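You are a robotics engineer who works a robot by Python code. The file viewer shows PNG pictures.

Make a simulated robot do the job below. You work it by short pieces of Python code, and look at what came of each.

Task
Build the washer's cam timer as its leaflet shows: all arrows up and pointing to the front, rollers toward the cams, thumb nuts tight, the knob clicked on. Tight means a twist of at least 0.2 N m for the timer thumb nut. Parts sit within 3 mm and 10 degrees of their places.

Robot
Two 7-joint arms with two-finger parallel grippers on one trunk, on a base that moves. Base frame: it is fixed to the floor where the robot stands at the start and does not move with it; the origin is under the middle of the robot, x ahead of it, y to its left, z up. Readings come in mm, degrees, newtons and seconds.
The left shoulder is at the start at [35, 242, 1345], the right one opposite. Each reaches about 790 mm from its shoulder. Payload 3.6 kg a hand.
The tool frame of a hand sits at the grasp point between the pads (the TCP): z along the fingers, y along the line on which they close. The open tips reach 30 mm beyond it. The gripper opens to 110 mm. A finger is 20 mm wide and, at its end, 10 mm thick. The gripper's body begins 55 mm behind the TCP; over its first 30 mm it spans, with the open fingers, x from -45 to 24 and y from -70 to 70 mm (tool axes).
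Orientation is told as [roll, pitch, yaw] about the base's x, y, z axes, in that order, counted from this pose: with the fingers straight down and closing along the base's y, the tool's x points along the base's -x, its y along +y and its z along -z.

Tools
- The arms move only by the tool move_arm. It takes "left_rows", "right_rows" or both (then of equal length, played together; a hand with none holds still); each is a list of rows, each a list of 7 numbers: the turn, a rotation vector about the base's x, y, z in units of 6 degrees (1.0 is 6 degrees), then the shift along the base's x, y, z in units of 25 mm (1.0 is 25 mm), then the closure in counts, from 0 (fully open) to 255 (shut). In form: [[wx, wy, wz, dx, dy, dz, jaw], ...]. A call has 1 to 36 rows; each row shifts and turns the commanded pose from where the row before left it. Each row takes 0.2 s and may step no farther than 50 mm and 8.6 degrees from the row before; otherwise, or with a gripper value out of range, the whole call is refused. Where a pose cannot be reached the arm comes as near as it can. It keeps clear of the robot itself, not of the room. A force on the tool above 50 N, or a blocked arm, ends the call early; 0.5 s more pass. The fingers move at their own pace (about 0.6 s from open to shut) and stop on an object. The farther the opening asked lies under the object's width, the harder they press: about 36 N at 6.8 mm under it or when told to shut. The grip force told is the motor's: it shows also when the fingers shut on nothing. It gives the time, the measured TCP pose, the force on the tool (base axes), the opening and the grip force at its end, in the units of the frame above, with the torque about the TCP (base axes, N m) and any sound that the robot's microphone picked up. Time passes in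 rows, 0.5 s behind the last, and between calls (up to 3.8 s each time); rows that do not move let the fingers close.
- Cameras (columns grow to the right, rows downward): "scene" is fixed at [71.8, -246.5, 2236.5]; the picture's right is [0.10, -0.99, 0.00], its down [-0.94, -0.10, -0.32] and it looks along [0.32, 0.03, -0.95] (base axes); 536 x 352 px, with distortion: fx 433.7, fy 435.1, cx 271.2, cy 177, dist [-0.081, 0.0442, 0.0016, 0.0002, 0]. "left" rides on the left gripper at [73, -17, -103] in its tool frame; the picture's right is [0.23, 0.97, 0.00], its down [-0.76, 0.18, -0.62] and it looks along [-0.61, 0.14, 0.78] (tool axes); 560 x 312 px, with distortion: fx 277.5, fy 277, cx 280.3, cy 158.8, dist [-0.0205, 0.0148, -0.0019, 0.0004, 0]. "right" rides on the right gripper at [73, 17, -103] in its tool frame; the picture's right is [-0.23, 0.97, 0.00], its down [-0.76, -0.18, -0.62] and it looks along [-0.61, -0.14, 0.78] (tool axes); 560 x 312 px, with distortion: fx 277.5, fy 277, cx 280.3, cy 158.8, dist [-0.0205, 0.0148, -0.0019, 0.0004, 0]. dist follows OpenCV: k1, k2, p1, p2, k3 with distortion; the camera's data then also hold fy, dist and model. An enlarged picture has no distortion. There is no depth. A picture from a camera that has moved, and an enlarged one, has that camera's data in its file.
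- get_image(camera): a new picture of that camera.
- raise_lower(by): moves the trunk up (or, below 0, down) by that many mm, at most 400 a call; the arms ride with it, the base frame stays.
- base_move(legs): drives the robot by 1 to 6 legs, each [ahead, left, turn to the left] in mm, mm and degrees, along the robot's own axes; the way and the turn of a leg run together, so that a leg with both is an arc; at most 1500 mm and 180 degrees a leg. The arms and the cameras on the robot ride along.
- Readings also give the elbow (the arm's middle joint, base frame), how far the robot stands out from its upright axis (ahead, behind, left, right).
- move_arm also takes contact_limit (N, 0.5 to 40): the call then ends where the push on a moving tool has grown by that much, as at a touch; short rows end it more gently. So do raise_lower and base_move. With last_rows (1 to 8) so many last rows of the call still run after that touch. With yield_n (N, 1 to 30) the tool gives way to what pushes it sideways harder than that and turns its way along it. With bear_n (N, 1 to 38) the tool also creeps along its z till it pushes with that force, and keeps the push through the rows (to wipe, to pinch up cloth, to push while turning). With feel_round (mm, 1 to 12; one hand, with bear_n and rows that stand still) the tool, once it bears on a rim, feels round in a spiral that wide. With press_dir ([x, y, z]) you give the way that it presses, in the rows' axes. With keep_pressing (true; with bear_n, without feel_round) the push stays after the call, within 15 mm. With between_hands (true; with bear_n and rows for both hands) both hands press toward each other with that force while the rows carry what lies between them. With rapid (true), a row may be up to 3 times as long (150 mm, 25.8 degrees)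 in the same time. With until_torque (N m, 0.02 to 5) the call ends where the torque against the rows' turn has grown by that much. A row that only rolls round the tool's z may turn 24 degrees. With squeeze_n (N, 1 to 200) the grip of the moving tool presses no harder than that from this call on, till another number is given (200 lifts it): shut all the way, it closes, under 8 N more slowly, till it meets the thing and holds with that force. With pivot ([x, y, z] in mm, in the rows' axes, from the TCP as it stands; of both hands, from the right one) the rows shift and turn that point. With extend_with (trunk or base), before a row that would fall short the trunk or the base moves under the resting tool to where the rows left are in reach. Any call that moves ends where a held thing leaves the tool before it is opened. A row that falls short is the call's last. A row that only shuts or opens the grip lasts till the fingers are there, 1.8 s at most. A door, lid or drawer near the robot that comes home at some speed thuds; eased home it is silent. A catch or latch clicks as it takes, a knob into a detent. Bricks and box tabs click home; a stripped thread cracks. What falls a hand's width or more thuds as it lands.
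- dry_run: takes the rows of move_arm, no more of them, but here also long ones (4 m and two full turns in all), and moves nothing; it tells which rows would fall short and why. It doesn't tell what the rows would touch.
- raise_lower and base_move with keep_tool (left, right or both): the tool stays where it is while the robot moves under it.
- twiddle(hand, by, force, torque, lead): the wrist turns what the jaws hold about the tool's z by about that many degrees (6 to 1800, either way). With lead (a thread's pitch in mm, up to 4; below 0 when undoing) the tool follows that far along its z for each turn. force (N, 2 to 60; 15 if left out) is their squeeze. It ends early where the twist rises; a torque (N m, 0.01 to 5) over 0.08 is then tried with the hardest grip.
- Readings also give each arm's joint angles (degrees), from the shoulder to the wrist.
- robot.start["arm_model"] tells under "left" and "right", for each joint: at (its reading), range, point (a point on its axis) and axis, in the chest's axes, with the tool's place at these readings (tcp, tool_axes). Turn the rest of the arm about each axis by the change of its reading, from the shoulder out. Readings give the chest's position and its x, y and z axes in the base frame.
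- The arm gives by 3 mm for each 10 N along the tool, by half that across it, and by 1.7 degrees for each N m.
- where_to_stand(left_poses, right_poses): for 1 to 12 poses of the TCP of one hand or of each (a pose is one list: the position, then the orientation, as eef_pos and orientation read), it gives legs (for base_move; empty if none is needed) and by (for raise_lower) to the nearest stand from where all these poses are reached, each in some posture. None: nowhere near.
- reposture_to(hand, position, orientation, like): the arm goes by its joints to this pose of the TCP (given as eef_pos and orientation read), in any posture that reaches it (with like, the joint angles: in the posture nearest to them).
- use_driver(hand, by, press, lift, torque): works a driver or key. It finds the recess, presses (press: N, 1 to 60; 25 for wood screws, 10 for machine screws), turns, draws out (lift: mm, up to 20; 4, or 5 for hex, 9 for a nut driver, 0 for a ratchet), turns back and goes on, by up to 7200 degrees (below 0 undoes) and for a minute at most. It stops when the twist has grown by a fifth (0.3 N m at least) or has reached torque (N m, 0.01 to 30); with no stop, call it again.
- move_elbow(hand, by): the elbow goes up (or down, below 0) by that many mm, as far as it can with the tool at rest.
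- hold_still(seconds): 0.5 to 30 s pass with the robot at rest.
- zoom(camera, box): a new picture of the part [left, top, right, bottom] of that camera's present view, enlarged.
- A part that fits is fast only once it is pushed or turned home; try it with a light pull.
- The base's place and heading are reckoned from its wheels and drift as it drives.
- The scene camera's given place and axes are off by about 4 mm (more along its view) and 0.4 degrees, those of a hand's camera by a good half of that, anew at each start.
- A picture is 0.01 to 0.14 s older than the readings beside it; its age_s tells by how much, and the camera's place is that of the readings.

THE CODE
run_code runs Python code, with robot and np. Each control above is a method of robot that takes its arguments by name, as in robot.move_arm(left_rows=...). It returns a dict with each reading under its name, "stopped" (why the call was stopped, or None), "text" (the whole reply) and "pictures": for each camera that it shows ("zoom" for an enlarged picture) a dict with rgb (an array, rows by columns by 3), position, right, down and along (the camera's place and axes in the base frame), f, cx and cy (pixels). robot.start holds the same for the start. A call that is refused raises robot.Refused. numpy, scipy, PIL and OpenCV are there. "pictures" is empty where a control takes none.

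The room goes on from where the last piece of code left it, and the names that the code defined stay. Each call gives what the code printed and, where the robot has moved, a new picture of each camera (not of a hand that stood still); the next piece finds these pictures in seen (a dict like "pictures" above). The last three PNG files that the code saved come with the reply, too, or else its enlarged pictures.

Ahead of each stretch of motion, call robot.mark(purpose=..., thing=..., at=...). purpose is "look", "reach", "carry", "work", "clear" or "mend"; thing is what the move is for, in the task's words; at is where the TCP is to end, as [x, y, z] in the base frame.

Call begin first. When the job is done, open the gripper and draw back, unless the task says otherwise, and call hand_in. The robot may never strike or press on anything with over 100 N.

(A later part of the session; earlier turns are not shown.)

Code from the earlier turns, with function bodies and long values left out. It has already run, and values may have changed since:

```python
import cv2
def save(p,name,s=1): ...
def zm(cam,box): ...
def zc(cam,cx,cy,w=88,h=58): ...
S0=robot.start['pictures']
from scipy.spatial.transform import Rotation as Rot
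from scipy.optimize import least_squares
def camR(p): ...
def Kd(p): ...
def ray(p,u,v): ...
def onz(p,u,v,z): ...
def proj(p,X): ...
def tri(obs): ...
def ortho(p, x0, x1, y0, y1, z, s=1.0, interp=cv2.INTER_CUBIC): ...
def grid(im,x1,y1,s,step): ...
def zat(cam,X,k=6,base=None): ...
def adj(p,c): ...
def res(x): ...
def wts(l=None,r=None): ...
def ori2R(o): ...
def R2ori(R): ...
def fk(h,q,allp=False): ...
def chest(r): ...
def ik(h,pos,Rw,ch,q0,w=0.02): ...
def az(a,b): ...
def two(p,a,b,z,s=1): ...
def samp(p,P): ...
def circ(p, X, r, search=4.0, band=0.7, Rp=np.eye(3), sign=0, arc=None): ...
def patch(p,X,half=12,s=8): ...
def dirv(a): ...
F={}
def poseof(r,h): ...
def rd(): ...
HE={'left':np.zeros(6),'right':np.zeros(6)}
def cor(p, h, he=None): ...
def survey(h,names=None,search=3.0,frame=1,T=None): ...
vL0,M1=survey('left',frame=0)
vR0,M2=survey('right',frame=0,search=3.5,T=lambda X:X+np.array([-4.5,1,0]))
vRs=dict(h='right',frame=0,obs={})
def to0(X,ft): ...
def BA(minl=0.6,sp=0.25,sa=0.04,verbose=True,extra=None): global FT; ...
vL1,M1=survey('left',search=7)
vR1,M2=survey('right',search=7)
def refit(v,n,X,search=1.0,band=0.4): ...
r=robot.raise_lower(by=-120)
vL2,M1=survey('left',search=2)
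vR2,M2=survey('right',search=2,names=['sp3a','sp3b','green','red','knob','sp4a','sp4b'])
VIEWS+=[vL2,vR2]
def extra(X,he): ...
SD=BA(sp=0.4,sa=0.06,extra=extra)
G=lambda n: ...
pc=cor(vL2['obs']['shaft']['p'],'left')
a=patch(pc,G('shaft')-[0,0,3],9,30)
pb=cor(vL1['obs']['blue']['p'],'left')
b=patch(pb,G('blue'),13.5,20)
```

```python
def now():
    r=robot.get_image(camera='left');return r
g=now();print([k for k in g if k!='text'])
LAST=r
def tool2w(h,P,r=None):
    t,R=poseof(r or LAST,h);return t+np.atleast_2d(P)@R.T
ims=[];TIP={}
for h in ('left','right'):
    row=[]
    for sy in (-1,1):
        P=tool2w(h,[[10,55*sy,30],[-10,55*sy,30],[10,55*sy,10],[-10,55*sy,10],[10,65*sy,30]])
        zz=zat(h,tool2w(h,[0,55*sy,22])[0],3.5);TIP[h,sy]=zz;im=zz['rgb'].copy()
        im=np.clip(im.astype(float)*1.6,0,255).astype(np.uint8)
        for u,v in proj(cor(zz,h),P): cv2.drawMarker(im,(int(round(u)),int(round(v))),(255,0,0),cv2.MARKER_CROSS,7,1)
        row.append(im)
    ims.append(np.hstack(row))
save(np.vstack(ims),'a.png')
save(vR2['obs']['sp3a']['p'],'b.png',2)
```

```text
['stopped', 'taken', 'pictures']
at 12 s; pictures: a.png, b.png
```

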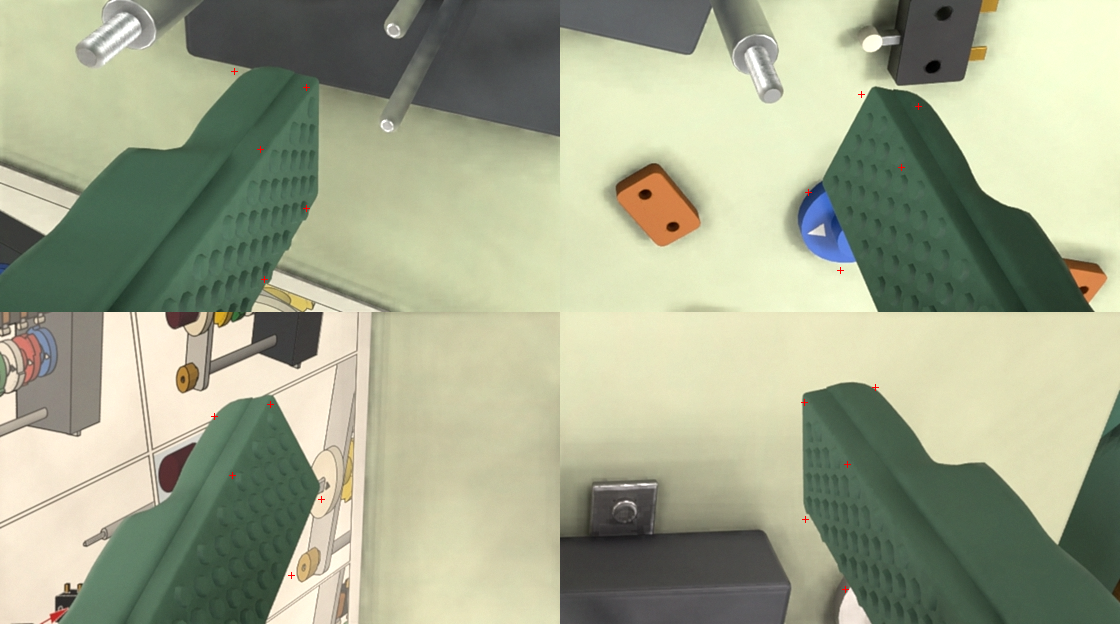

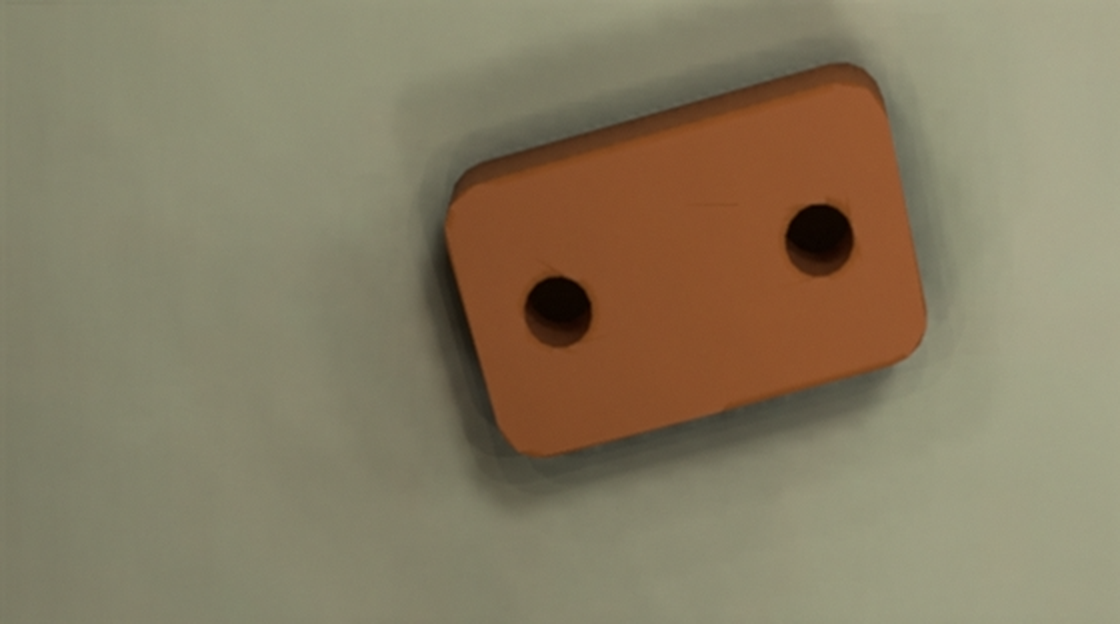

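```python
TC={('left',-1):[(318,78),(318,193)],('left',1):[(315,87),(263,189)],('right',-1):[(271,83),(319,180)],('right',1):[(243,81),(245,198)]}
TCO=[]
for (h,sy),c in TC.items():
    p=TIP[h,sy]
    for sx,(u,v) in zip((1,-1),c):
        Q=camR(p)@(tool2w(h,[9.6*sx,54.95*sy,30])[0]-p['position'])
        TCO.append((h,Q,np.array([(u-p['cx'])/p['f'],(v-p['cy'])/p['f']])))
def tipres(he):
    r=[]
    for h,Q,xy in TCO:
        t=he[int(h=='right')];q=Rot.from_rotvec(np.radians(t[3:])).inv().apply(Q-t[:3]);r+=list((q[:2]/q[2]-xy)*q[2])
    return np.array(r)
def extra2(X,he): return np.r_[extra(X,he),tipres(he)/0.4,(np.linalg.norm(X['postL']-X['postR'])-190)/0.2,(np.linalg.norm(X['plL']-X['plR'])-190)/0.2]
SD=BA(sp=0.4,sa=0.06,extra=extra2)
print(tipres([HE['left'],HE['right']]))
for n in ('shaft','postL','postR','rodB','rodF','blue','sp3a','swAa','plC','dial','nutA'): print(n,F[n][0],SD[n])
for h in HE:
    p=TIP[h,1];t,R=poseof(LAST,h);print(h,R.T@(p['position']-t),R.T@(cor(p,h)['position']-t))
# heights from vertical edges
def vdrop(p,top,bot,ztop):
    A=onz(p,*top,ztop);o,r=ray(p,*bot)
    t=((A-o)[:2]@r[:2])/(r[:2]@r[:2]);return A,(o+t*r)[2]
pD=cor(zm('left',[315,85,410,150]),'left')
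print('switch',vdrop(pD,(845/2,342/2),(820/2,298/2),G('swDa')[2]),vdrop(pD,(1078/2,90/2),(1045/2,53/2),G('swDa')[2]))
cs=[onz(pD,u/2,v/2,G('swDa')[2]) for u,v in ((880,100),(1082,88),(1028,330),(840,345))];print([np.linalg.norm(cs[i]-cs[i-1]).round(1) for i in range(4)],np.mean(cs,0),(G('swDa')+G('swDb'))/2)
print('roller',onz(pD,775/2,227/2,G('swDa')[2]-2))
print('shoulder',vdrop(pD,(502/2,372/2),(456/2,257/2),G('postL')[2]))
pS=cor(vR2['obs']['sp3a']['p'],'right')
print('spacer',vdrop(pS,(660/2,131/2),(662/2,110/2),G('sp3a')[2]))
cs=[onz(pS,u/2,v/2,G('sp3a')[2]) for u,v in ((660,131),(905,215),(715,410),(474,325))];print(np.linalg.norm(cs[0]-cs[2]),np.linalg.norm(cs[1]-cs[3]))
pY=zat('left',G('yellow'),6);save(pY,'a.png',2)
```

```text
HE
[[-2.51 -1.04  0.16  0.16 -0.15  0.01]
 [ 0.84 -0.52 -4.8   0.19  0.06  0.01]]
sd
[[0.34 0.36 0.62 0.06 0.08 0.07]
 [0.33 0.32 0.55 0.06 0.08 0.08]]
FT
[-0.42  2.13  0.33]
view 0 left [ 0.13  0.05 -0.19 -0.01  0.05 -0.01] n 19 rms 0.035
view 1 right [-0.06 -0.36 -0.54  0.03 -0.06 -0.02] n 18 rms 0.030
view 2 right [ 0.5  -0.07  0.06  0.02  0.06  0.03] n 10 rms 0.008
view 3 left [ 1.09 -1.3  -0.85  0.04 -0.03  0.02] n 21 rms 0.063
view 4 right [-0.92 -0.78 -0.18 -0.01 -0.   -0.  ] n 7 rms 0.045
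view 5 left [ 0.48  0.09  0.27 -0.01  0.06  0.01] n 17 rms 0.035
view 6 right [-0.13 -0.15 -0.12  0.02 -0.01 -0.01] n 2 rms 0.013
[-0.01  0.34 -0.16  0.65 -0.81 -0.01 -0.7  -1.17  0.34  0.85  0.49 -0.01 -0.13  0.79 -0.2   0.11]
shaft [ 498.85 -248.73  990.3 ] [0.5  0.53 0.55]
postL [ 508.47 -179.45  979.49] [0.56 0.55 0.54]
postR [ 482.5 -367.5  979.5] [0.42 0.5  0.54]
rodB [ 502.23 -311.79  958.1 ] [0.46 0.52 0.56]
rodF [ 478.51 -308.48  958.11] [0.45 0.51 0.56]
blue [659.08 -63.93 837.6 ] [0.78 0.69 0.63]
sp3a [ 532.07 -512.54  825.77] [0.48 0.52 0.63]
swAa [430.54 -52.57 829.7 ] [0.75 0.6  0.61]
plC [831.17 -45.6  835.11] [0.99 0.85 0.9 ]
dial [433.05 109.26 825.48] [0.98 0.72 0.69]
nutA [ 791.67 -214.09  832.23] [1.15 0.78 1.22]
left [  72.96  -16.23 -103.4 ] [  73.09  -18.84 -102.62]
right [  73.75   17.11 -102.14] [  76.86   18.72 -105.57]
switch (array([583.65, -73.76, 829.7 ]), np.float64(816.6894323380643)) (array([540.6, -55.3, 829.7]), np.float64(817.3808279638736))
[np.float64(40.2), np.float64(28.1), np.float64(39.4), np.float64(27.7)] [562.05 -64.72 829.7 ] [562.23 -63.7  829.7 ]
roller [566.84 -89.77 827.7 ]
shoulder (array([ 508.33, -180.1 ,  979.49]), np.float64(959.1562246579845))
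spacer (array([ 520.11, -525.14,  825.77]), np.float64(817.988724556893))
23.900972342518816 39.32799469787588
at 12 s; pictures: a.png
```

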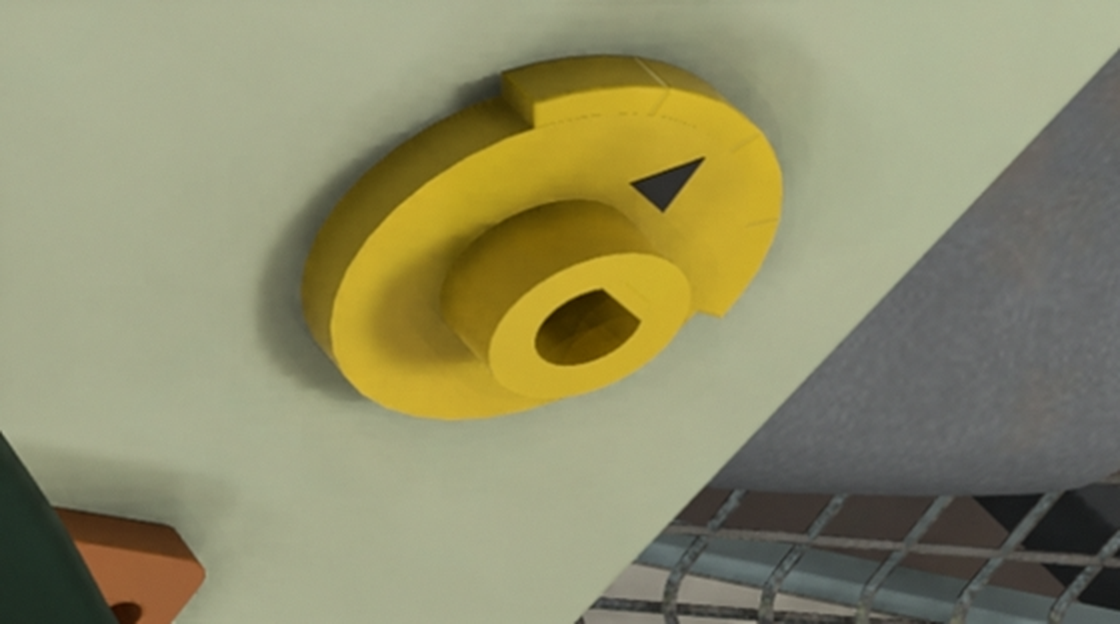

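```python
def cmp(p,pos,ori):
    R=ori2R(ori);Rc=camR(p)@R
    print(R.T@(p['position']-np.array(pos)),np.round(Rc[0],4).tolist(),np.round(Rc[2],4).tolist())
cmp(S0['left'],[349.5,28.9,1194.6],[-.1,0,-.1])
cmp(vL0['base'],[349.5,28.4,1194.7],[-.1,0,-.1])
cmp(vL1['base'],[470.7,-245.1,1195.5],[0,0,-7.3])
cmp(vL2['base'],[470.2,-245.4,1075.0],[-.1,-.1,-7.4])
cmp(seen['left'],[470.2,-245.4,1075.0],[-.1,-.1,-7.4])
cmp(S0['right'],[235.2,-537.7,1145.7],[0,-.1,-.1])
cmp(vR0['base'],[432.2,-234.4,1148.8],[0,.2,100.1])
cmp(vR1['base'],[521.5,-513.8,1150.3],[.1,.1,92.9])
cmp(vR2['base'],[521.2,-514.6,1031.0],[.2,0,92.9])
print(g['text'],g['taken'])
for n,o in list(vL2['obs'].items())[:3]: print(o['p']['position'])
print(vL2['base']['position'],g['pictures']['left']['position'])
d=robot.dry_run(left_rows=[[0,0,0,0,0,0,0]]);print(d.keys(),d['text'])
```

```text
[  74.77  -17.11 -102.57] [0.2288, 0.9735, -0.0019] [-0.6057, 0.1439, 0.7826]
[  74.77  -17.11 -102.57] [0.2286, 0.9735, -0.0022] [-0.6053, 0.144, 0.7828]
[  72.04  -16.08 -102.1 ] [0.2271, 0.9739, -0.0009] [-0.6074, 0.1423, 0.7816]
[  72.96  -16.23 -103.4 ] [0.2277, 0.9737, -0.0023] [-0.6058, 0.1435, 0.7826]
[  72.96  -16.23 -103.4 ] [0.2277, 0.9737, -0.0023] [-0.6058, 0.1435, 0.7826]
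[  73.55   18.07 -103.93] [-0.2259, 0.9742, 0.0027] [-0.6054, -0.1425, 0.783]
[  72.03   15.61 -102.45] [-0.2246, 0.9744, -0.0033] [-0.6095, -0.1379, 0.7807]
[  73.28   17.8  -102.24] [-0.2289, 0.9735, 0.0003] [-0.6071, -0.143, 0.7817]
[  73.75   17.11 -102.14] [-0.2302, 0.9731, 0.0012] [-0.606, -0.1443, 0.7822]
taken 
[ 395.6 -251.9 1178.3]
[ 395.6 -251.9 1178.3]
[ 395.6 -251.9 1178.3]
[ 395.6 -251.9 1178.3] [ 395.6 -251.9 1178.3]
dict_keys(['stopped', 'text', 'every row is in reach', 'pictures']) every row is in reach
at 12 s; pictures: scene
```

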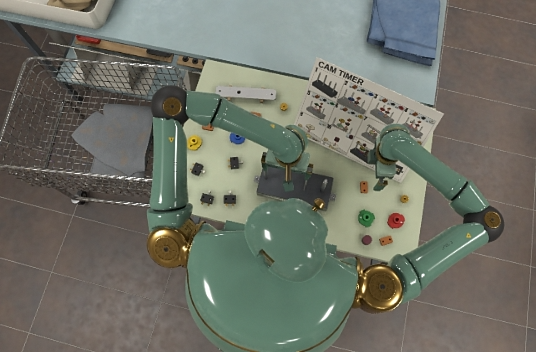

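```python
NM={}
for h,s_ in (('left',-1),('right',1)):
    al=np.array([-0.6068,-0.1423*s_,0.7820]);al/=np.linalg.norm(al);ri=np.cross(al,[0,0,1.]);ri/=np.linalg.norm(ri)
    if ri[1]<0: ri=-ri
    NM[h]=(np.array([73.1,17.05*s_,-102.8]),np.array([ri,np.cross(al,ri),al]))
def cam2tool(p,h):
    c,Rc=NM[h];R=camR(p).T@Rc;return np.array(p['position'])-R@c,R
def setcam(p,h,t,R):
    c,Rc=NM[h];q=dict(p);q['position']=t+R@c;q['right'],q['down'],q['along']=Rc@R.T;return q
def fuse(p,h,pos,ori):
    t1,R1=cam2tool(p,h);t2,R2=np.array(pos,float),ori2R(ori)
    return (t1+t2)/2,Rot.from_matrix([R1,R2]).mean().as_matrix()
for v,pos,ori,b in ((vL0,[349.5,28.65,1194.65],[-.1,0,-.1],vL0['base']),(vR0,[432.2,-234.4,1148.8],[0,.2,100.1],vR0['base']),(vRs,[235.2,-537.7,1145.7],[0,-.1,-.1],S0['right']),
   (vL1,[470.7,-245.1,1195.5],[0,0,-7.3],vL1['base']),(vR1,[521.5,-513.8,1150.3],[.1,.1,92.9],vR1['base']),(vL2,[470.2,-245.4,1075.0],[-.1,-.1,-7.4],vL2['base']),(vR2,[521.2,-514.6,1031.0],[.2,0,92.9],vR2['base'])):
    t,R=fuse(b,v['h'],pos,ori);v['pose']=(t,R)
    for o in v['obs'].values(): o['p']=setcam(o['p'],v['h'],t,R)
TCO=[]
for (h,sy),c in TC.items():
    p=TIP[h,sy]
    for sx,(u,v) in zip((1,-1),c):
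        TCO.append((h,NM[h][1]@(np.array([9.6*sx,54.95*sy,30])-NM[h][0]),np.array([(u-p['cx'])/p['f'],(v-p['cy'])/p['f']])))
SD=BA(sp=0.45,sa=0.05,extra=extra2)
print(tipres([HE['left'],HE['right']]))
for n in ('shaft','postL','postR','rodB','rodF','blue','sp3a','swAa','plC','dial','nutA'): print(n,F[n][0],SD[n])
POSE={'left':vL2['pose'],'right':vR2['pose']};JAW={'left':0,'right':0}
def yawof(R): return R2ori(R)[2]
YAW={'left':-7.4,'right':92.9}
def jw(w): return float(np.clip(255*(1-w/110),0,255))
from scipy.interpolate import BSpline
def curve(h,wps,v=32,w=7.0,n=None,start=None):
    # wps: (pos, yaw); inner points shape a smooth curve, the last is reached
    t0,R0_=start or POSE[h];o=R2ori(R0_);y0=o[2]+360*round((YAW[h]-o[2])/360)
    C=np.array([np.r_[t0,o[0],o[1],y0]]+[np.r_[p,(y if np.ndim(y) else [0,0,y])] for p,y in wps],float)
    k=min(2,len(C)-1);kn=np.r_[[0]*k,np.linspace(0,1,len(C)-k+1),[1]*k]
    D=BSpline(kn,C,k)(np.linspace(0,1,600));d=np.diff(D,axis=0)
    s=np.r_[0,np.cumsum(np.maximum(np.linalg.norm(d[:,:3],axis=1)/v,np.linalg.norm(d[:,3:],axis=1)/w)+1e-9)]
    if n is None: n=max(1,int(np.ceil(s[-1]+(2 if s[-1]>1.5 else 0.6))))
    ramp=min(3,max(1,n//3));vv=np.minimum(1,np.minimum(np.arange(1,n+1),np.arange(n,0,-1))/ramp);ss=np.r_[0,np.cumsum(vv)]/vv.sum()*s[-1]
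    return np.stack([np.interp(ss,s,D[:,i]) for i in range(6)],1)
def torows(P,jaw,h):
    n=len(P)-1
    if np.ndim(jaw)==0: J=np.interp(np.arange(1,n+1),[0,max(1,min(n,int(n*.6)))],[JAW[h],jaw])
    else: J=jaw
    return [[float(a) for a in np.r_[np.degrees(Rot.from_matrix(ori2R(P[i+1,3:])@ori2R(P[i,3:]).T).as_rotvec())/6,(P[i+1,:3]-P[i,:3])/25,J[i]]] for i in range(n)]
def obstacles():
    P=[]
    for n,r_ in (('shaft',6),('postL',6),('postR',6),('rodB',2.5),('rodF',2.5)):
        X=G(n)
        for z in np.arange(X[2],850,-5): P.append([X[0],X[1],z,r_,0])
    BL=np.array([700,-249,822.]);BR=np.array([551,-637,822.]);up=np.array([140,-54,275.])
    for a in np.linspace(0,1,30):
        for b in np.linspace(0,1,25): P.append(list(BL+(BR-BL)*a+up*b)+[3,1])
    return np.array(P)
def sdbox(Q,lo,hi):
    d=np.maximum(np.array(lo)-Q,Q-np.array(hi));return np.linalg.norm(np.maximum(d,0),axis=1)+np.minimum(d.max(1),0)
def clear(h,P,width=50,held=None):
    O=obstacles();best={}
    Pd=np.stack([np.interp(np.linspace(0,len(P)-1,4*len(P)),np.arange(len(P)),P[:,i]) for i in range(6)],1)
    for p in Pd:
        Q=(O[:,:3]-p[:3])@ori2R(p[3:]);Qa=Q.copy();Qa[:,1]=np.abs(Q[:,1]);w=width/2
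        ds={'finger':np.minimum(sdbox(Qa,[-10,w,0],[10,w+12,30]),sdbox(Qa,[-15,w,-55],[15,w+24,5])),'body':sdbox(Q,[-45,-75,-135],[26,75,-55]),'wrist':sdbox(Q,[-55,-55,-250],[55,55,-135]),'cam':np.linalg.norm(Q-NM[h][0]-[8,0,-10],axis=1)-25}
        if held: ds['held']=np.maximum(np.linalg.norm(Q[:,:2],axis=1)-held[0],np.maximum(Q[:,2]-held[1],18-Q[:,2]))
        for k,d in ds.items():
            m=(d-np.where(O[:,4]==0,O[:,3]*0.5,3)).min();best[k]=min(best.get(k,1e9),round(float(m)))
    return best
def upd(r):
    global LAST;LAST=r
    for h in ('left','right'):
        if h in r['pictures']: POSE[h]=fuse(r['pictures'][h],h,r[h+'_eef_pos'],r[h+'_orientation'])
        else: POSE[h]=poseof(r,h)
        y=yawof(POSE[h][1]);YAW[h]=y+360*round((YAW[h]-y)/360)
def show(r,hs):
    print('t',r['time'],'stopped:',r['stopped'],[ (k,r[k]) for k in r if 'sound' in k or 'heard' in k])
    for h in hs: print(h,r[h+'_eef_pos'],r[h+'_orientation'],'F',r[h+'_ft_force'],'M',r[h+'_moment'],'w',r[h+'_width'],'g',r[h+'_grasp_force'],'\n  q',r[h+'_joint angles'],'elbow',r[h+'_elbow'])
    known=('time','left_','right_','trunk','robot x','stands','chest')
    ex=[l for l in r['text'].split('\n') if not l.startswith(known)]
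    if ex: print(ex)
def run(paths,dry=False,**kw):
    rows={h+'_rows':torows(P,j,h) for h,(P,j) in paths.items()}
    if dry: return robot.dry_run(**rows)['text']
    r=robot.move_arm(**rows,**kw)
    for h,(P,j) in paths.items(): JAW[h]=rows[h+'_rows'][-1][6];YAW[h]=P[-1,5]
    upd(r);show(r,paths);return r
B=G('blue')
P=curve('left',[([B[0]-30,B[1]-20,1075],35),([B[0],B[1],1000],55),([B[0],B[1],905],55)])
print(len(P),clear('left',P,80),run({'left':(P,jw(44))},dry=True))
```

```text
HE
[[-1.75 -0.73  0.5   0.19 -0.17  0.12]
 [ 0.38 -1.37 -4.53  0.16  0.07  0.06]]
sd
[[0.29 0.36 0.46 0.05 0.08 0.07]
 [0.3  0.32 0.51 0.05 0.07 0.07]]
FT
[-0.56  3.06  0.43]
view 0 left [-0.37 -0.29 -0.29  0.01 -0.    0.02] n 19 rms 0.034
view 1 right [-0.43  0.25 -0.39 -0.   -0.01  0.01] n 18 rms 0.030
view 2 right [ 0.61 -0.23  0.05  0.03  0.03 -0.02] n 10 rms 0.009
view 3 left [ 0.96 -1.18 -0.24  0.01 -0.04 -0.  ] n 21 rms 0.063
view 4 right [-0.39 -0.6  -0.16 -0.02 -0.02  0.01] n 7 rms 0.038
view 5 left [ 0.4   0.13  0.13  0.    0.09 -0.  ] n 17 rms 0.035
view 6 right [-0.18 -0.2  -0.15  0.02 -0.01 -0.  ] n 2 rms 0.012
[ 0.05  0.42 -0.07  0.79 -0.25  0.13 -0.17 -0.96  0.27  0.62  0.42 -0.22 -0.04  0.57 -0.14 -0.1 ]
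shaft [ 499.12 -248.51  989.91] [0.47 0.48 0.51]
postL [ 508.84 -179.16  979.05] [0.53 0.5  0.5 ]
postR [ 482.7  -367.36  979.06] [0.39 0.46 0.5 ]
rodB [ 502.47 -311.62  957.67] [0.42 0.48 0.51]
rodF [ 478.74 -308.29  957.67] [0.42 0.47 0.51]
blue [659.59 -63.71 837.08] [0.73 0.62 0.58]
sp3a [ 532.11 -512.51  825.32] [0.45 0.49 0.59]
swAa [430.91 -52.12 829.12] [0.7  0.54 0.57]
plC [831.5  -45.65 834.88] [0.94 0.8  0.85]
dial [433.55 109.87 824.9 ] [0.92 0.66 0.64]
nutA [ 791.99 -214.09  831.85] [1.11 0.73 1.19]
16 {'finger': 52, 'body': 136, 'wrist': 137, 'cam': 102} every row is in reach
at 12 s; pictures: scene
```

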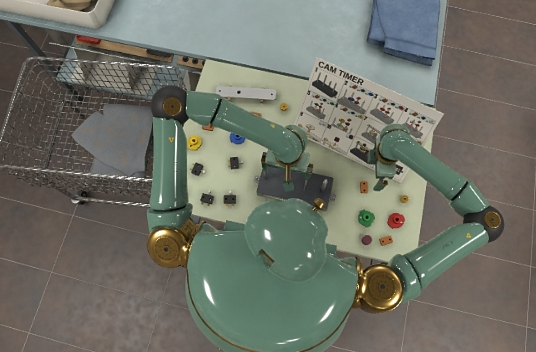

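```python
def look(h,names=None,search=2.0):
    v,M=survey(h,names=names,search=search)
    t,R=fuse(v['base'],h,LAST[h+'_eef_pos'],LAST[h+'_orientation']);v['pose']=(t,R)
    for o in v['obs'].values(): o['p']=setcam(o['p'],h,t,R)
    return v,M
def good(n,o,minl=0.6): return o['inl']>=minl and abs(o['r']-F[n][1])<0.3+.02*F[n][1]
def locate(v,sp=0.45,sa=0.05,use=None,quiet=False):
    h=v['h'];t,R=v['pose'];O=[(n,o) for n,o in v['obs'].items() if good(n,o) and n in F and (use is None or n in use)]
    def pose(x): return t+x[:3],Rot.from_rotvec(np.radians(x[3:])).as_matrix()@R
    def rs(x,raw=False):
        tt,RR=pose(x);e=[]
        for n,o in O:
            p=cor(setcam(o['p'],h,tt,RR),h);d=(G(n)-p['position'])@p['along']
            e+=list((proj(p,G(n))[0]-o['uv'])*d/p['f']/(1 if raw else 0.06+d*0.0002))
        return np.array(e) if raw else np.r_[e,x[:3]/sp,x[3:]/sa]
    s=least_squares(rs,np.zeros(6),loss='soft_l1');sd=np.sqrt(np.diag(np.linalg.inv(s.jac.T@s.jac)))
    POSE[h]=pose(s.x);v['loc']=POSE[h]
    if not quiet: print('located',POSE[h][0],R2ori(POSE[h][1]),'shift',s.x,'sd',sd[:3],[n for n,o in O],'max res %.2f'%(np.abs(rs(s.x,True)).max() if O else 0))
    return POSE[h]
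def pic(h,X,k=6,pose=None):
    t,R=pose or POSE[h];b=cor(setcam(S0[h],h,t,R),h)
    return cor(setcam(zat(h,X,k,b),h,t,R),h)
def flat(p,X,d=4.5,half=3.6,guess=None,Rp=np.eye(3)):
    p=dict(p);p['_f']=np.sqrt(cv2.GaussianBlur(p['rgb'].astype(np.float32),(0,0),0.8)+8)*16
    def prof(a,ds):
        n=Rp@dirv(a);t=Rp@dirv(a+90);s=np.linspace(-half,half,25)
        Pp=X+s[:,None,None]*t+ds[None,:,None]*n
        return s,np.nan_to_num(np.linalg.norm(samp(p,Pp+.15*n)-samp(p,Pp-.15*n),axis=-1))
    A=np.arange(-180,180,2.) if guess is None else guess+np.arange(-16,16,2.)
    a=A[np.argmax([np.sqrt(prof(a,d+np.arange(-.4,.41,.1))[1]).mean(0).max() for a in A])]
    for it in range(2):
        ds=d+np.arange(-.7,.71,.03);s,g=prof(a,ds);w=np.clip(g-.7*g.max(1,keepdims=True),0,None);e=(w*ds).sum(1)/(w.sum(1)+1e-9)
        c=least_squares(lambda c:c[0]*s+c[1]-e,[0,d],loss='cauchy',f_scale=.05).x;a=a-np.degrees(np.arctan(c[0]))
    return round(float(a),2),round(float(c[1]),2),round(float(np.std(c[0]*s+c[1]-e)),3)
robot.mark(purpose='reach',thing='blue cam',at=[float(B[0]),float(B[1]),857])
r=run({'left':(P,jw(44))})
v,M=look('left');VIEWS.append(v);SD=BA(sp=0.45,sa=0.05,extra=extra2);locate(v)
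p=pic('left',G('blue'),3.5);print(G('blue'),flat(p,G('blue')))
save(M,'a.png');save(p,'b.png',2)
```

```text
t 15.1 stopped: None []
left [660.5, -64.9, 905.5] [0.2, 0.0, 55.0] F [0.1, 0.1, -0.1] M [0.0, -0.02, 0.01] w 44.0 g 0.1 
  q [101.7, 36.1, -122.9, 88.6, 115.5, -71.3, 131.9] elbow [500.0, 129.2, 1235.0]
["left joints allow a turn about the tool's z of: [310.0, -50.0]"]
HE
[[-1.89 -0.86  0.38  0.2  -0.12  0.06]
 [ 0.27 -1.32 -4.44  0.15  0.12  0.02]]
sd
[[0.26 0.4  0.45 0.05 0.06 0.06]
 [0.28 0.33 0.49 0.05 0.06 0.06]]
FT
[-0.87  3.07  0.44]
view 0 left [-0.33 -0.26 -0.47  0.01  0.    0.04] n 19 rms 0.037
view 1 right [-0.43  0.31 -0.49 -0.01 -0.01  0.02] n 18 rms 0.030
view 2 right [ 0.62 -0.19  0.08  0.02  0.02 -0.02] n 10 rms 0.008
view 3 left [ 1.14 -1.17 -0.35  0.   -0.03 -0.  ] n 21 rms 0.063
view 4 right [-0.39 -0.44 -0.11 -0.01 -0.02  0.  ] n 7 rms 0.038
view 5 left [ 0.61  0.13  0.   -0.    0.1   0.  ] n 17 rms 0.036
view 6 right [-0.15 -0.1  -0.11  0.01 -0.01 -0.  ] n 2 rms 0.013
view 7 left [-0.23 -0.4   0.14  0.02 -0.01 -0.02] n 5 rms 0.010
located [660.09 -64.09 904.85] [ 0.2  -0.03 55.01] shift [ 0.15 -0.36 -0.39 -0.02 -0.01  0.01] sd [0.1  0.08 0.1 ] ['swCa', 'sp1b', 'sp2a', 'sp2b', 'blue'] max res 0.02
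[658.91 -63.28 837.23] (-67.34, 4.47, 0.011)
at 15 s; pictures: scene, left, a.png, b.png
```

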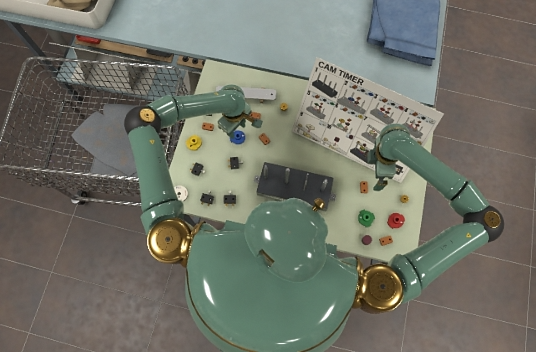

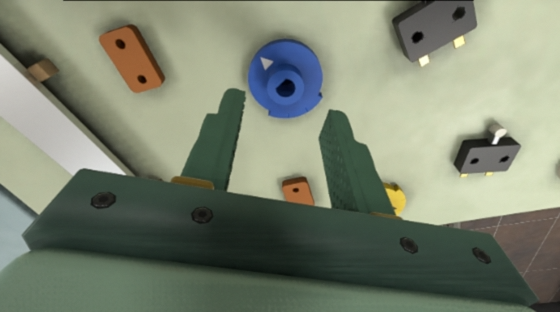

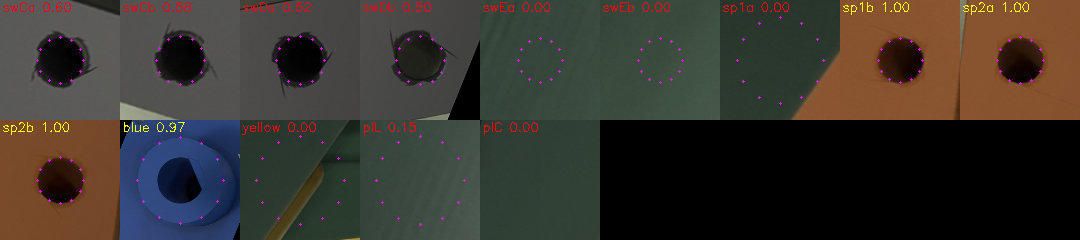

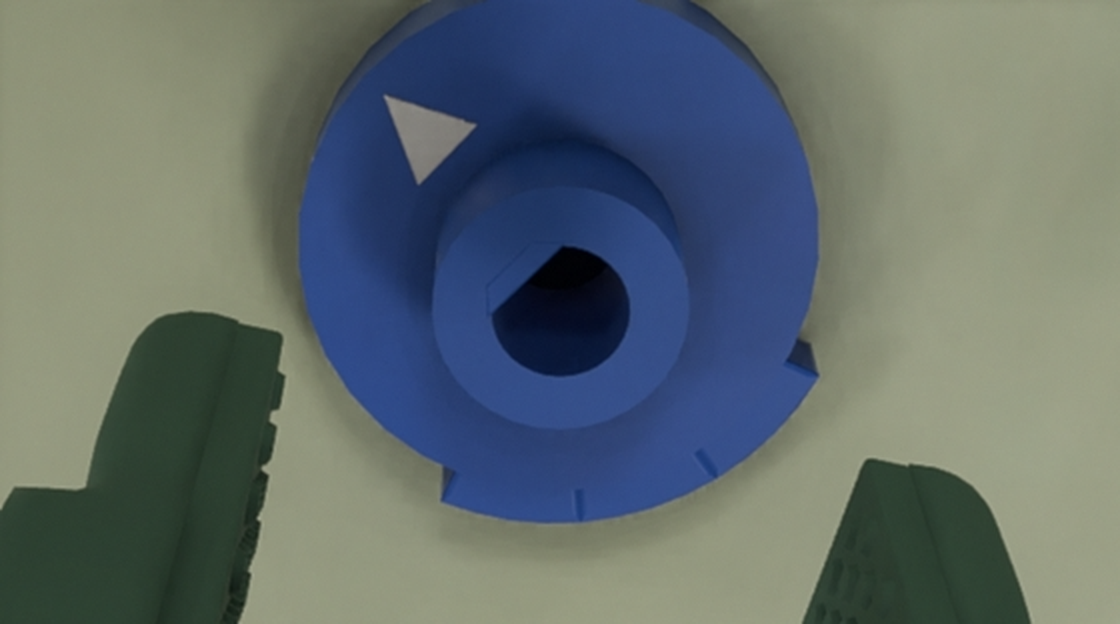

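```python
def grasp(h,pos,yaw,**kw):
    P=curve(h,[(pos,yaw)],v=20);n=len(P)-1
    P=np.vstack([P,P[-1],P[-1]]);J=[JAW[h]]*(n+1)+[255]
    return run({h:(P,J)},**kw)
def camhand(h,hubz=None):
    # hub centre and flat heading in the tool frame
    t,R=POSE[h];X=t+R@[0,0,20.5 if hubz is None else hubz]
    p=pic(h,X,4.5);pt=cor(setcam(p,h,np.zeros(3),np.eye(3)),h)
    X=np.array([0,0,20.5 if hubz is None else hubz])
    Xo=circ(pt,X,12,2,arc=(-55,55));Xi=circ(pt,X,6.5,2,sign=1)
    a=flat(pt,Xi[0]);Xi=circ(pt,Xi[0],6.5,0,sign=1,arc=(a[0]+55,a[0]+305));a=flat(pt,Xi[0],guess=a[0])
    print('hub',Xo[0],np.round(Xo[1:],2),'bore',Xi[0],np.round(Xi[1:],2),'flat',a)
    return Xi[0],a[0],p
B=G('blue').copy()
r=grasp('left',[B[0],B[1],B[2]+20.5],55)
X,a,p=camhand('left');save(p,'a.png',2)
v,M=look('left',names=[n for n in F if n!='blue']);locate(v)
t,R=POSE['left'];print('hub in world',t+R@X,'was',B, 'flat az',np.degrees(np.arctan2(*(R@dirv(a))[1::-1])))
```

```text
t 17.3 stopped: None []
left [660.6, -64.4, 857.9] [0.1, 0.0, 55.0] F [-0.6, 0.8, 1.9] M [-0.02, -0.02, -0.03] w 22.9 g 35.4 
  q [95.5, 34.4, -122.8, 84.3, 111.0, -66.6, 129.9] elbow [501.3, 122.6, 1202.4]
["left joints allow a turn about the tool's z of: [300.0, -50.0]"]
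hub [ 0.65  0.11 20.5 ] [12.18  0.04  0.72 11.68] bore [ 0.93  0.02 20.5 ] [ 6.41  0.02  1.   40.81] flat (-58.93, 4.47, 0.01)
located [659.73 -62.77 858.09] [ 0.11  0.02 55.03] shift [-0.28  0.71  0.35 -0.01 -0.01  0.03] sd [0.14 0.07 0.1 ] ['swCa', 'swCb', 'sp2a', 'sp2b'] max res 0.07
hub in world [659.14 -63.5  837.59] was [658.91 -63.28 837.23] flat az -66.04309318015284
at 17 s; pictures: scene, left, a.png
```

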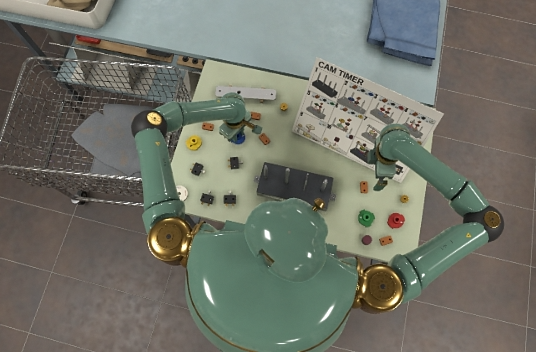

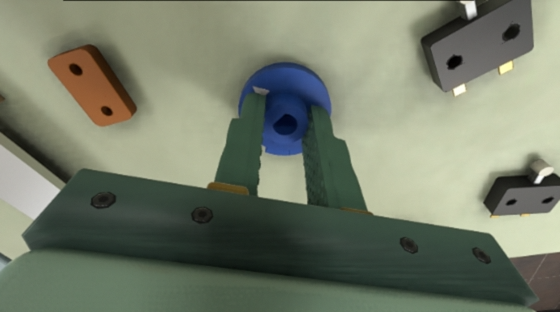

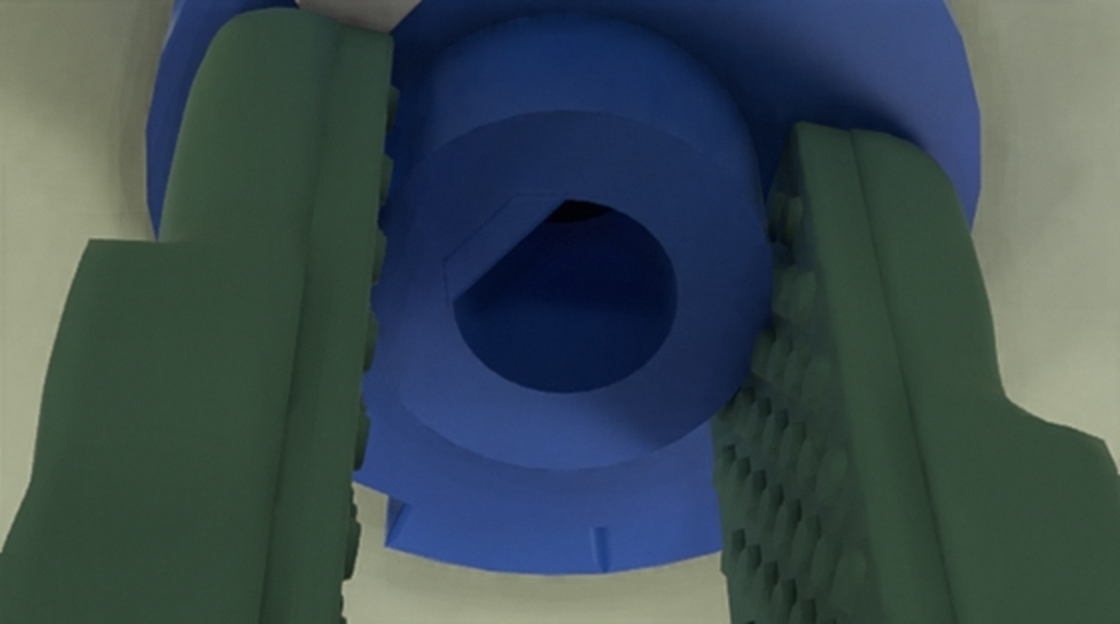

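```python
FRONT=180+(az(G('postR'),G('postL'))-90);print(FRONT)
def inhand_cam(h,name):
    t,R=POSE[h];hz=(R.T@(G(name)-t))[2]
    X,a,p=camhand(h,hz);return X,a,p
def target(h,Xt,at,Xw,aw,z,near):
    # yaw and TCP place that put tool point Xt over world Xw and tool heading at along world heading aw
    yaw=aw-180+at;yaw+=360*round((near-yaw)/360)
    R=ori2R([0,0,yaw]);t=np.array(Xw,float)-R@Xt;t[2]=z-(R@Xt)[2]
    return t,yaw
Xh,ah,p=inhand_cam('left','blue');Fb=F.pop('blue');GONE={'blue':Fb}
t,yaw=target('left',Xh,ah,G('shaft'),FRONT,G('shaft')[2]+20+7,-65);print(t,yaw,np.degrees(np.arctan2(*(ori2R([0,0,yaw])@dirv(ah))[1::-1])))
t0=POSE['left'][0]
P=curve('left',[(t0+[0,0,110],50),([t0[0]-40,t0[1]-40,1075],0),(t+[5,5,35],yaw),(t,yaw)])
print(len(P),clear('left',P,24,(30,41)),run({'left':(P,255)},dry=True))
```

```text
172.2
hub [ 0.43  0.16 20.86] [12.23  0.05  0.78  9.53] bore [ 0.73  0.07 20.86] [ 6.42  0.01  1.   40.61] flat (-58.81, 4.49, 0.009)
[ 499.01 -248.99 1037.86] -66.61000000000001 172.2
23 {'finger': 18, 'body': 100, 'wrist': 125, 'cam': 96, 'held': 4} every row is in reach
at 17 s; pictures: scene, 291_zoom.png
```

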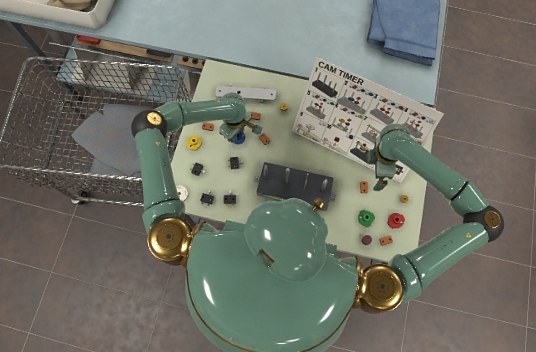

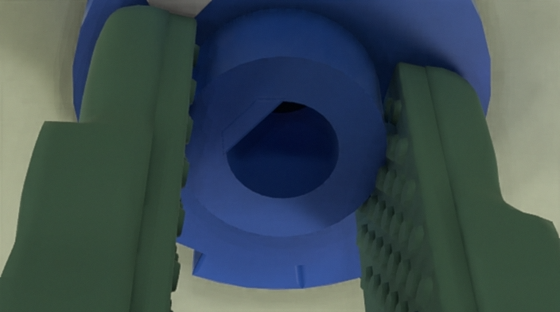

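```python
robot.mark(purpose='carry',thing='blue cam',at=[499,-249,940])
r=run({'left':(P,255)})
v,M=look('left');locate(v)
X2,a2,p=camhand('left',Xh[2])
t,R=POSE['left'];print('bore bottom - shaft',t+R@(X2+[0,0,20])-G('shaft'),'flat',np.degrees(np.arctan2(*(R@dirv(a2))[1::-1])))
save(M,'a.png');save(p,'b.png',2)
```

```text
t 22.1 stopped: None []
left [498.3, -248.9, 1038.0] [-0.3, -0.1, -66.7] F [0.1, 0.3, -0.7] M [0.01, 0.04, 0.02] w 22.9 g 35.8 
  q [106.4, 18.5, -100.3, 112.9, 125.1, -95.3, 62.3] elbow [522.5, 35.0, 1276.1]
["left joints allow a turn about the tool's z of: [270.0, -160.0]"]
located [ 498.61 -248.4  1037.2 ] [ -0.37  -0.05 -66.74] shift [ 0.08  0.42 -0.41 -0.01  0.05 -0.05] sd [0.11 0.1  0.08] ['sp2a', 'sp2b', 'sp4a', 'sp4b', 'sp5a', 'sp5b', 'green', 'white', 'nutA', 'knob', 'rodF', 'plR'] max res 2.02
hub [ 0.6   0.08 20.86] [12.06  0.04  0.8  15.46] bore [ 0.72  0.07 20.86] [ 6.43  0.03  0.92 36.51] flat (-58.74, 4.56, 0.125)
bore bottom - shaft [-0.63  0.45  6.34] flat 172.00072058414582
at 22 s; pictures: scene, left, a.png, b.png
```

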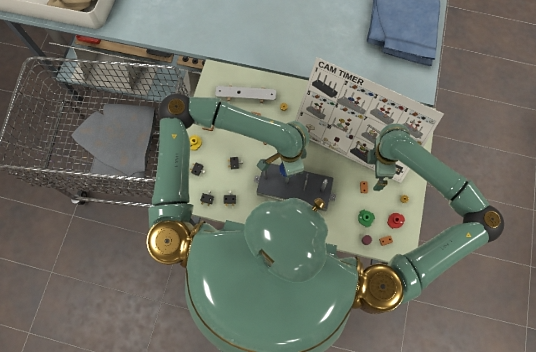

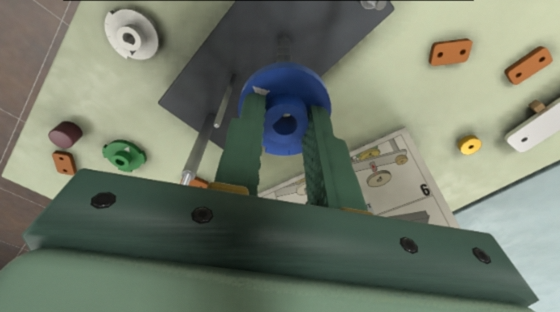

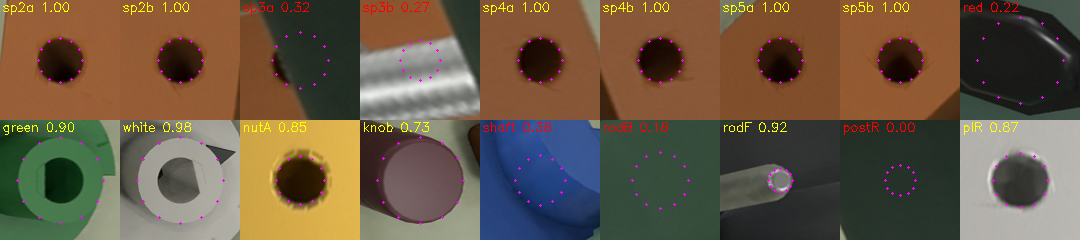

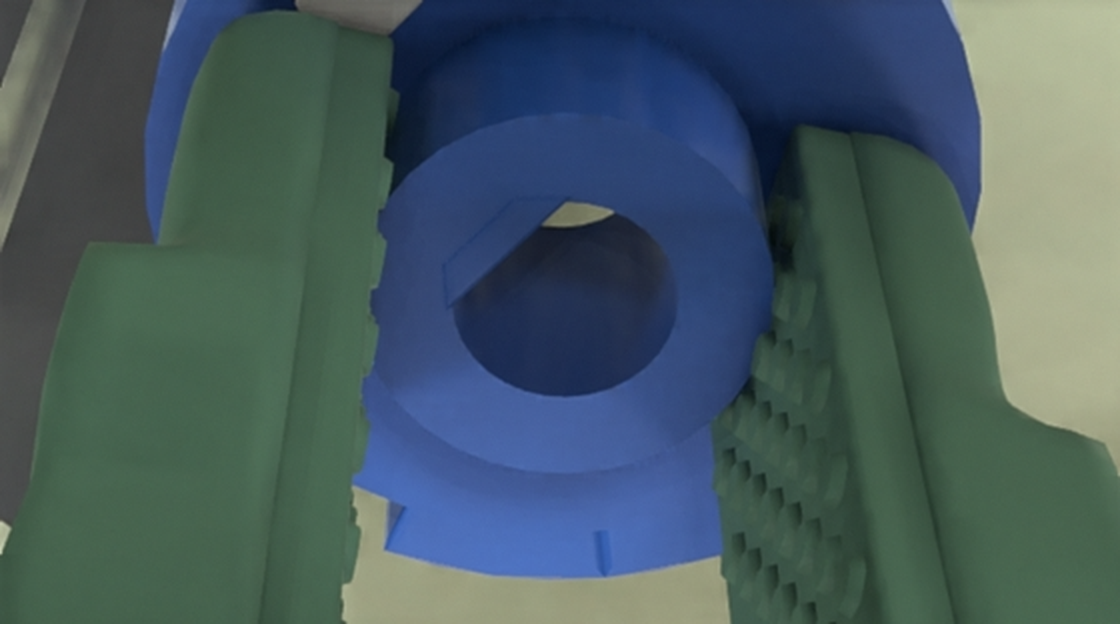

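```python
F['blue']=GONE['blue'];MOVED={'blue'}
_survey=survey
def survey(h,names=None,**k): return _survey(h,names=[n for n in (names or F) if n not in MOVED],**k)
VIEWS.append(v);SD=BA(sp=0.45,sa=0.05,extra=extra2);locate(v)
X2,a2,p=camhand('left',Xh[2])
t,R=POSE['left'];print('bore bottom - shaft',t+R@(X2+[0,0,20])-G('shaft'))
def overlay(p,lines,s=2,gain=1.0):
    im=cv2.resize(np.clip(p['rgb']*gain,0,255).astype(np.uint8),None,fx=s,fy=s,interpolation=cv2.INTER_CUBIC)
    for L in lines:
        for u,vv in proj(p,L): cv2.circle(im,(int(round((u+.5)*s-.5)),int(round((vv+.5)*s-.5))),1,(255,0,0),-1)
    return im
def sil(p,X,r,z0,z1):
    d=(X-p['position'])[:2];D=np.linalg.norm(d);a=np.degrees(np.arctan2(d[1],d[0]));b=np.degrees(np.arccos(-r/D))
    return [np.array([X*[1,1,0]+r*dirv(a+s*b)+[0,0,z] for z in np.linspace(z0,z1,14)]) for s in (1,-1)]
p=pic('left',G('shaft')-[0,0,90],5)
save(overlay(p,sil(p,G('shaft'),6,855,950),gain=1.8),'a.png')
for n in ('shaft','postL','postR','rodB','rodF','knob'): print(n,G(n),SD[n])
```

```text
HE
[[-1.79 -1.04  0.3   0.19 -0.14  0.05]
 [ 0.3  -1.29 -4.58  0.15  0.11  0.  ]]
sd
[[0.23 0.39 0.42 0.04 0.05 0.05]
 [0.27 0.32 0.48 0.04 0.05 0.06]]
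FT
[-0.94  2.94  0.45]
view 0 left [-0.35 -0.24 -0.47  0.    0.02  0.04] n 19 rms 0.041
view 1 right [-0.34  0.3  -0.42 -0.01 -0.01  0.02] n 18 rms 0.031
view 2 right [ 0.6  -0.1   0.03  0.02  0.02 -0.01] n 10 rms 0.016
view 3 left [ 0.92 -1.15 -0.45  0.   -0.01 -0.  ] n 21 rms 0.063
view 4 right [-0.34 -0.56 -0.12 -0.02 -0.01 -0.  ] n 7 rms 0.038
view 5 left [ 0.37  0.17 -0.07 -0.    0.12 -0.  ] n 17 rms 0.034
view 6 right [-0.14 -0.16 -0.13  0.01 -0.01 -0.  ] n 2 rms 0.013
view 7 left [-0.21 -0.33  0.06  0.02 -0.   -0.03] n 5 rms 0.009
view 8 left [ 0.22 -0.25  0.14  0.01 -0.05  0.01] n 12 rms 0.019
located [ 498.53 -248.65 1037.33] [ -0.34  -0.05 -66.73] shift [ 0.    0.17 -0.28 -0.01  0.03 -0.04] sd [0.1  0.1  0.07] ['sp2a', 'sp2b', 'sp4a', 'sp4b', 'sp5a', 'sp5b', 'green', 'white', 'nutA', 'knob', 'rodF', 'plR'] max res 0.03
hub [ 0.76  0.1  20.86] [12.09  0.04  0.87 15.36] bore [ 0.91  0.07 20.86] [ 6.43  0.04  0.9  37.7 ] flat (-58.66, 4.55, 0.098)
bore bottom - shaft [-0.63  0.53  6.43]
shaft [ 498.66 -248.45  990.04] [0.31 0.31 0.5 ]
postL [ 508.27 -179.08  979.19] [0.33 0.31 0.49]
postR [ 482.42 -367.32  979.19] [0.31 0.32 0.49]
rodB [ 502.1  -311.54  957.79] [0.3  0.32 0.5 ]
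rodF [ 478.37 -308.25  957.8 ] [0.3  0.31 0.5 ]
knob [ 339.09 -527.57  840.59] [0.42 0.42 0.53]
at 22 s; pictures: a.png
```

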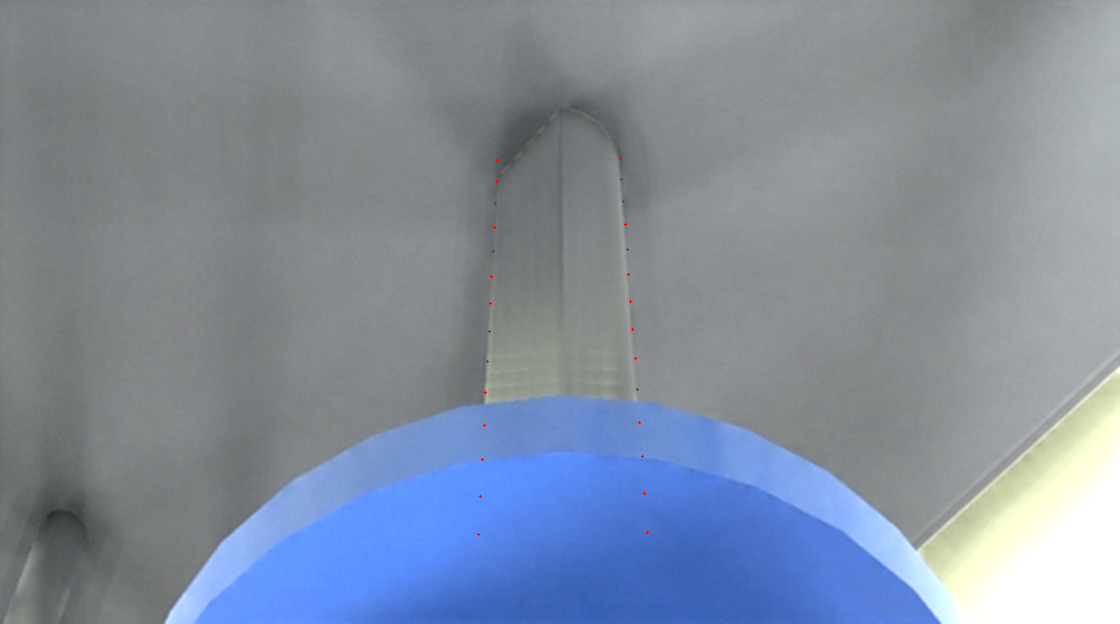

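```python
def insert(h,t,yaw,ztip,zend,lim=8,slow=10,step=10,**kw):
    # t: TCP xy aim; ztip: TCP height at which the part's underside meets the tip
    t0,R0_=POSE[h];o=R2ori(R0_);o[2]+=360*round((YAW[h]-o[2])/360)
    zs=[(t0[2]+ztip+1.5)/2,ztip+1.0]
    z=ztip+1
    while z>zend+1e-6:
        z=max(zend,z-(3 if z>ztip-slow else step));zs.append(z)
    P=np.array([np.r_[t0,o]]+[[t[0],t[1],z,0,0,yaw] for z in zs])
    return run({h:(P,JAW[h])},contact_limit=lim,**kw)
Xh=X2;ah=a2
t,yaw=target('left',Xh,ah,G('shaft'),FRONT,G('shaft')[2]+20,YAW['left']);print(t,yaw)
r=insert('left',t,yaw,t[2],G('shaft')[2]+3-55)
```

```text
[ 498.96 -249.31 1030.9 ] -66.46000000000001
t 27.1 stopped: None []
left [499.6, -251.2, 938.3] [0.3, 0.1, -66.2] F [0.5, -0.2, 0.0] M [0.0, 0.02, 0.0] w 22.9 g 35.7 
  q [94.2, 16.8, -105.5, 109.7, 108.8, -90.5, 62.2] elbow [526.2, 26.4, 1206.5]
["left joints allow a turn about the tool's z of: [260.0, -140.0]"]
at 27 s; pictures: scene, left
```

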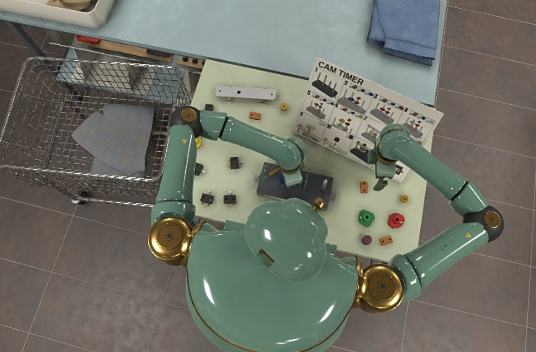

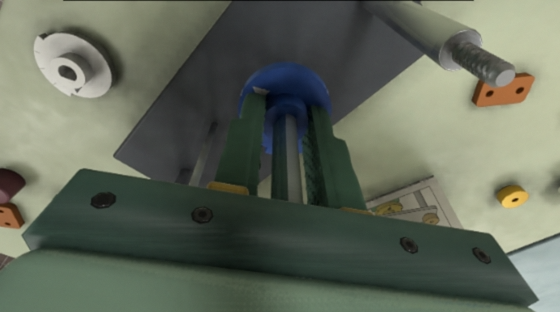

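```python
v,M=look('left');locate(v)
def release(h,w,zup,**kw):
    t,R=POSE[h];o=R2ori(R);o[2]+=360*round((YAW[h]-o[2])/360)
    P=curve(h,[([t[0],t[1],zup],o[2])],v=30);P=np.vstack([P[0],P]);return P,[jw(w)]*(len(P)-1)
def pair(n):
    a,b=G(n+'a'),G(n+'b');return (a+b)/2,np.degrees(np.arctan2(a[1]-b[1],a[0]-b[0]))
def chain(h,P1,wps,**k):
    # rows P1, then a curve onward
    P2=curve(h,wps,start=(P1[-1,:3],ori2R(P1[-1,3:])),**k);P2[:,5]+=360*round((P1[-1,5]-P2[0,5])/360);return np.vstack([P1,P2[1:]])
c,a=pair('swA');print(c,a);yA=a-90-180
t0=POSE['left'][0];y0=YAW['left']
P=curve('left',[(t0+[0,0,60],y0),(t0+[0,0,125],y0),([450,-150,1050],-125),([c[0],c[1],985],yA),([c[0],c[1],900],yA)])
P=np.vstack([P[0],P]);n=len(P)-1
J=[jw(33)]*7+list(np.linspace(jw(33),jw(56),n-7))
print(n,clear('left',P[:9],33),clear('left',P[8:],56),run({'left':(P,J)},dry=True));print(P[:10])
```

```text
located [ 499.2  -249.31  938.01] [  0.24   0.25 -66.2 ] shift [ 0.05  1.24 -0.14  0.05  0.09  0.07] sd [0.12 0.06 0.11] ['sp4a', 'sp5a', 'sp5b', 'white', 'nutA', 'postL'] max res 0.18
[431.36 -64.07 829.31] 95.89867269422516
23 {'finger': 13, 'body': 0, 'wrist': 80, 'cam': 64} {'finger': 37, 'body': 56, 'wrist': 85, 'cam': 116} every row is in reach
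[[ 499.2  -249.31  938.01    0.24    0.25  -66.2 ]
 [ 499.2  -249.31  938.01    0.24    0.25  -66.2 ]
 [ 499.2  -249.31  948.63    0.2     0.21  -66.2 ]
 [ 499.2  -249.31  969.88    0.12    0.13  -66.2 ]
 [ 499.2  -249.31 1001.75    0.03    0.04  -66.2 ]
 [ 499.14 -249.19 1033.62    0.      0.    -66.27]
 [ 493.96 -238.73 1052.2     0.      0.    -72.46]
 [ 488.12 -226.96 1056.56    0.      0.    -79.43]
 [ 482.29 -215.18 1057.59    0.      0.    -86.41]
 [ 476.46 -203.41 1056.95    0.      0.    -93.38]]
at 27 s; pictures: scene, 325_zoom.png, 326_zoom.png, 327_zoom.png
```

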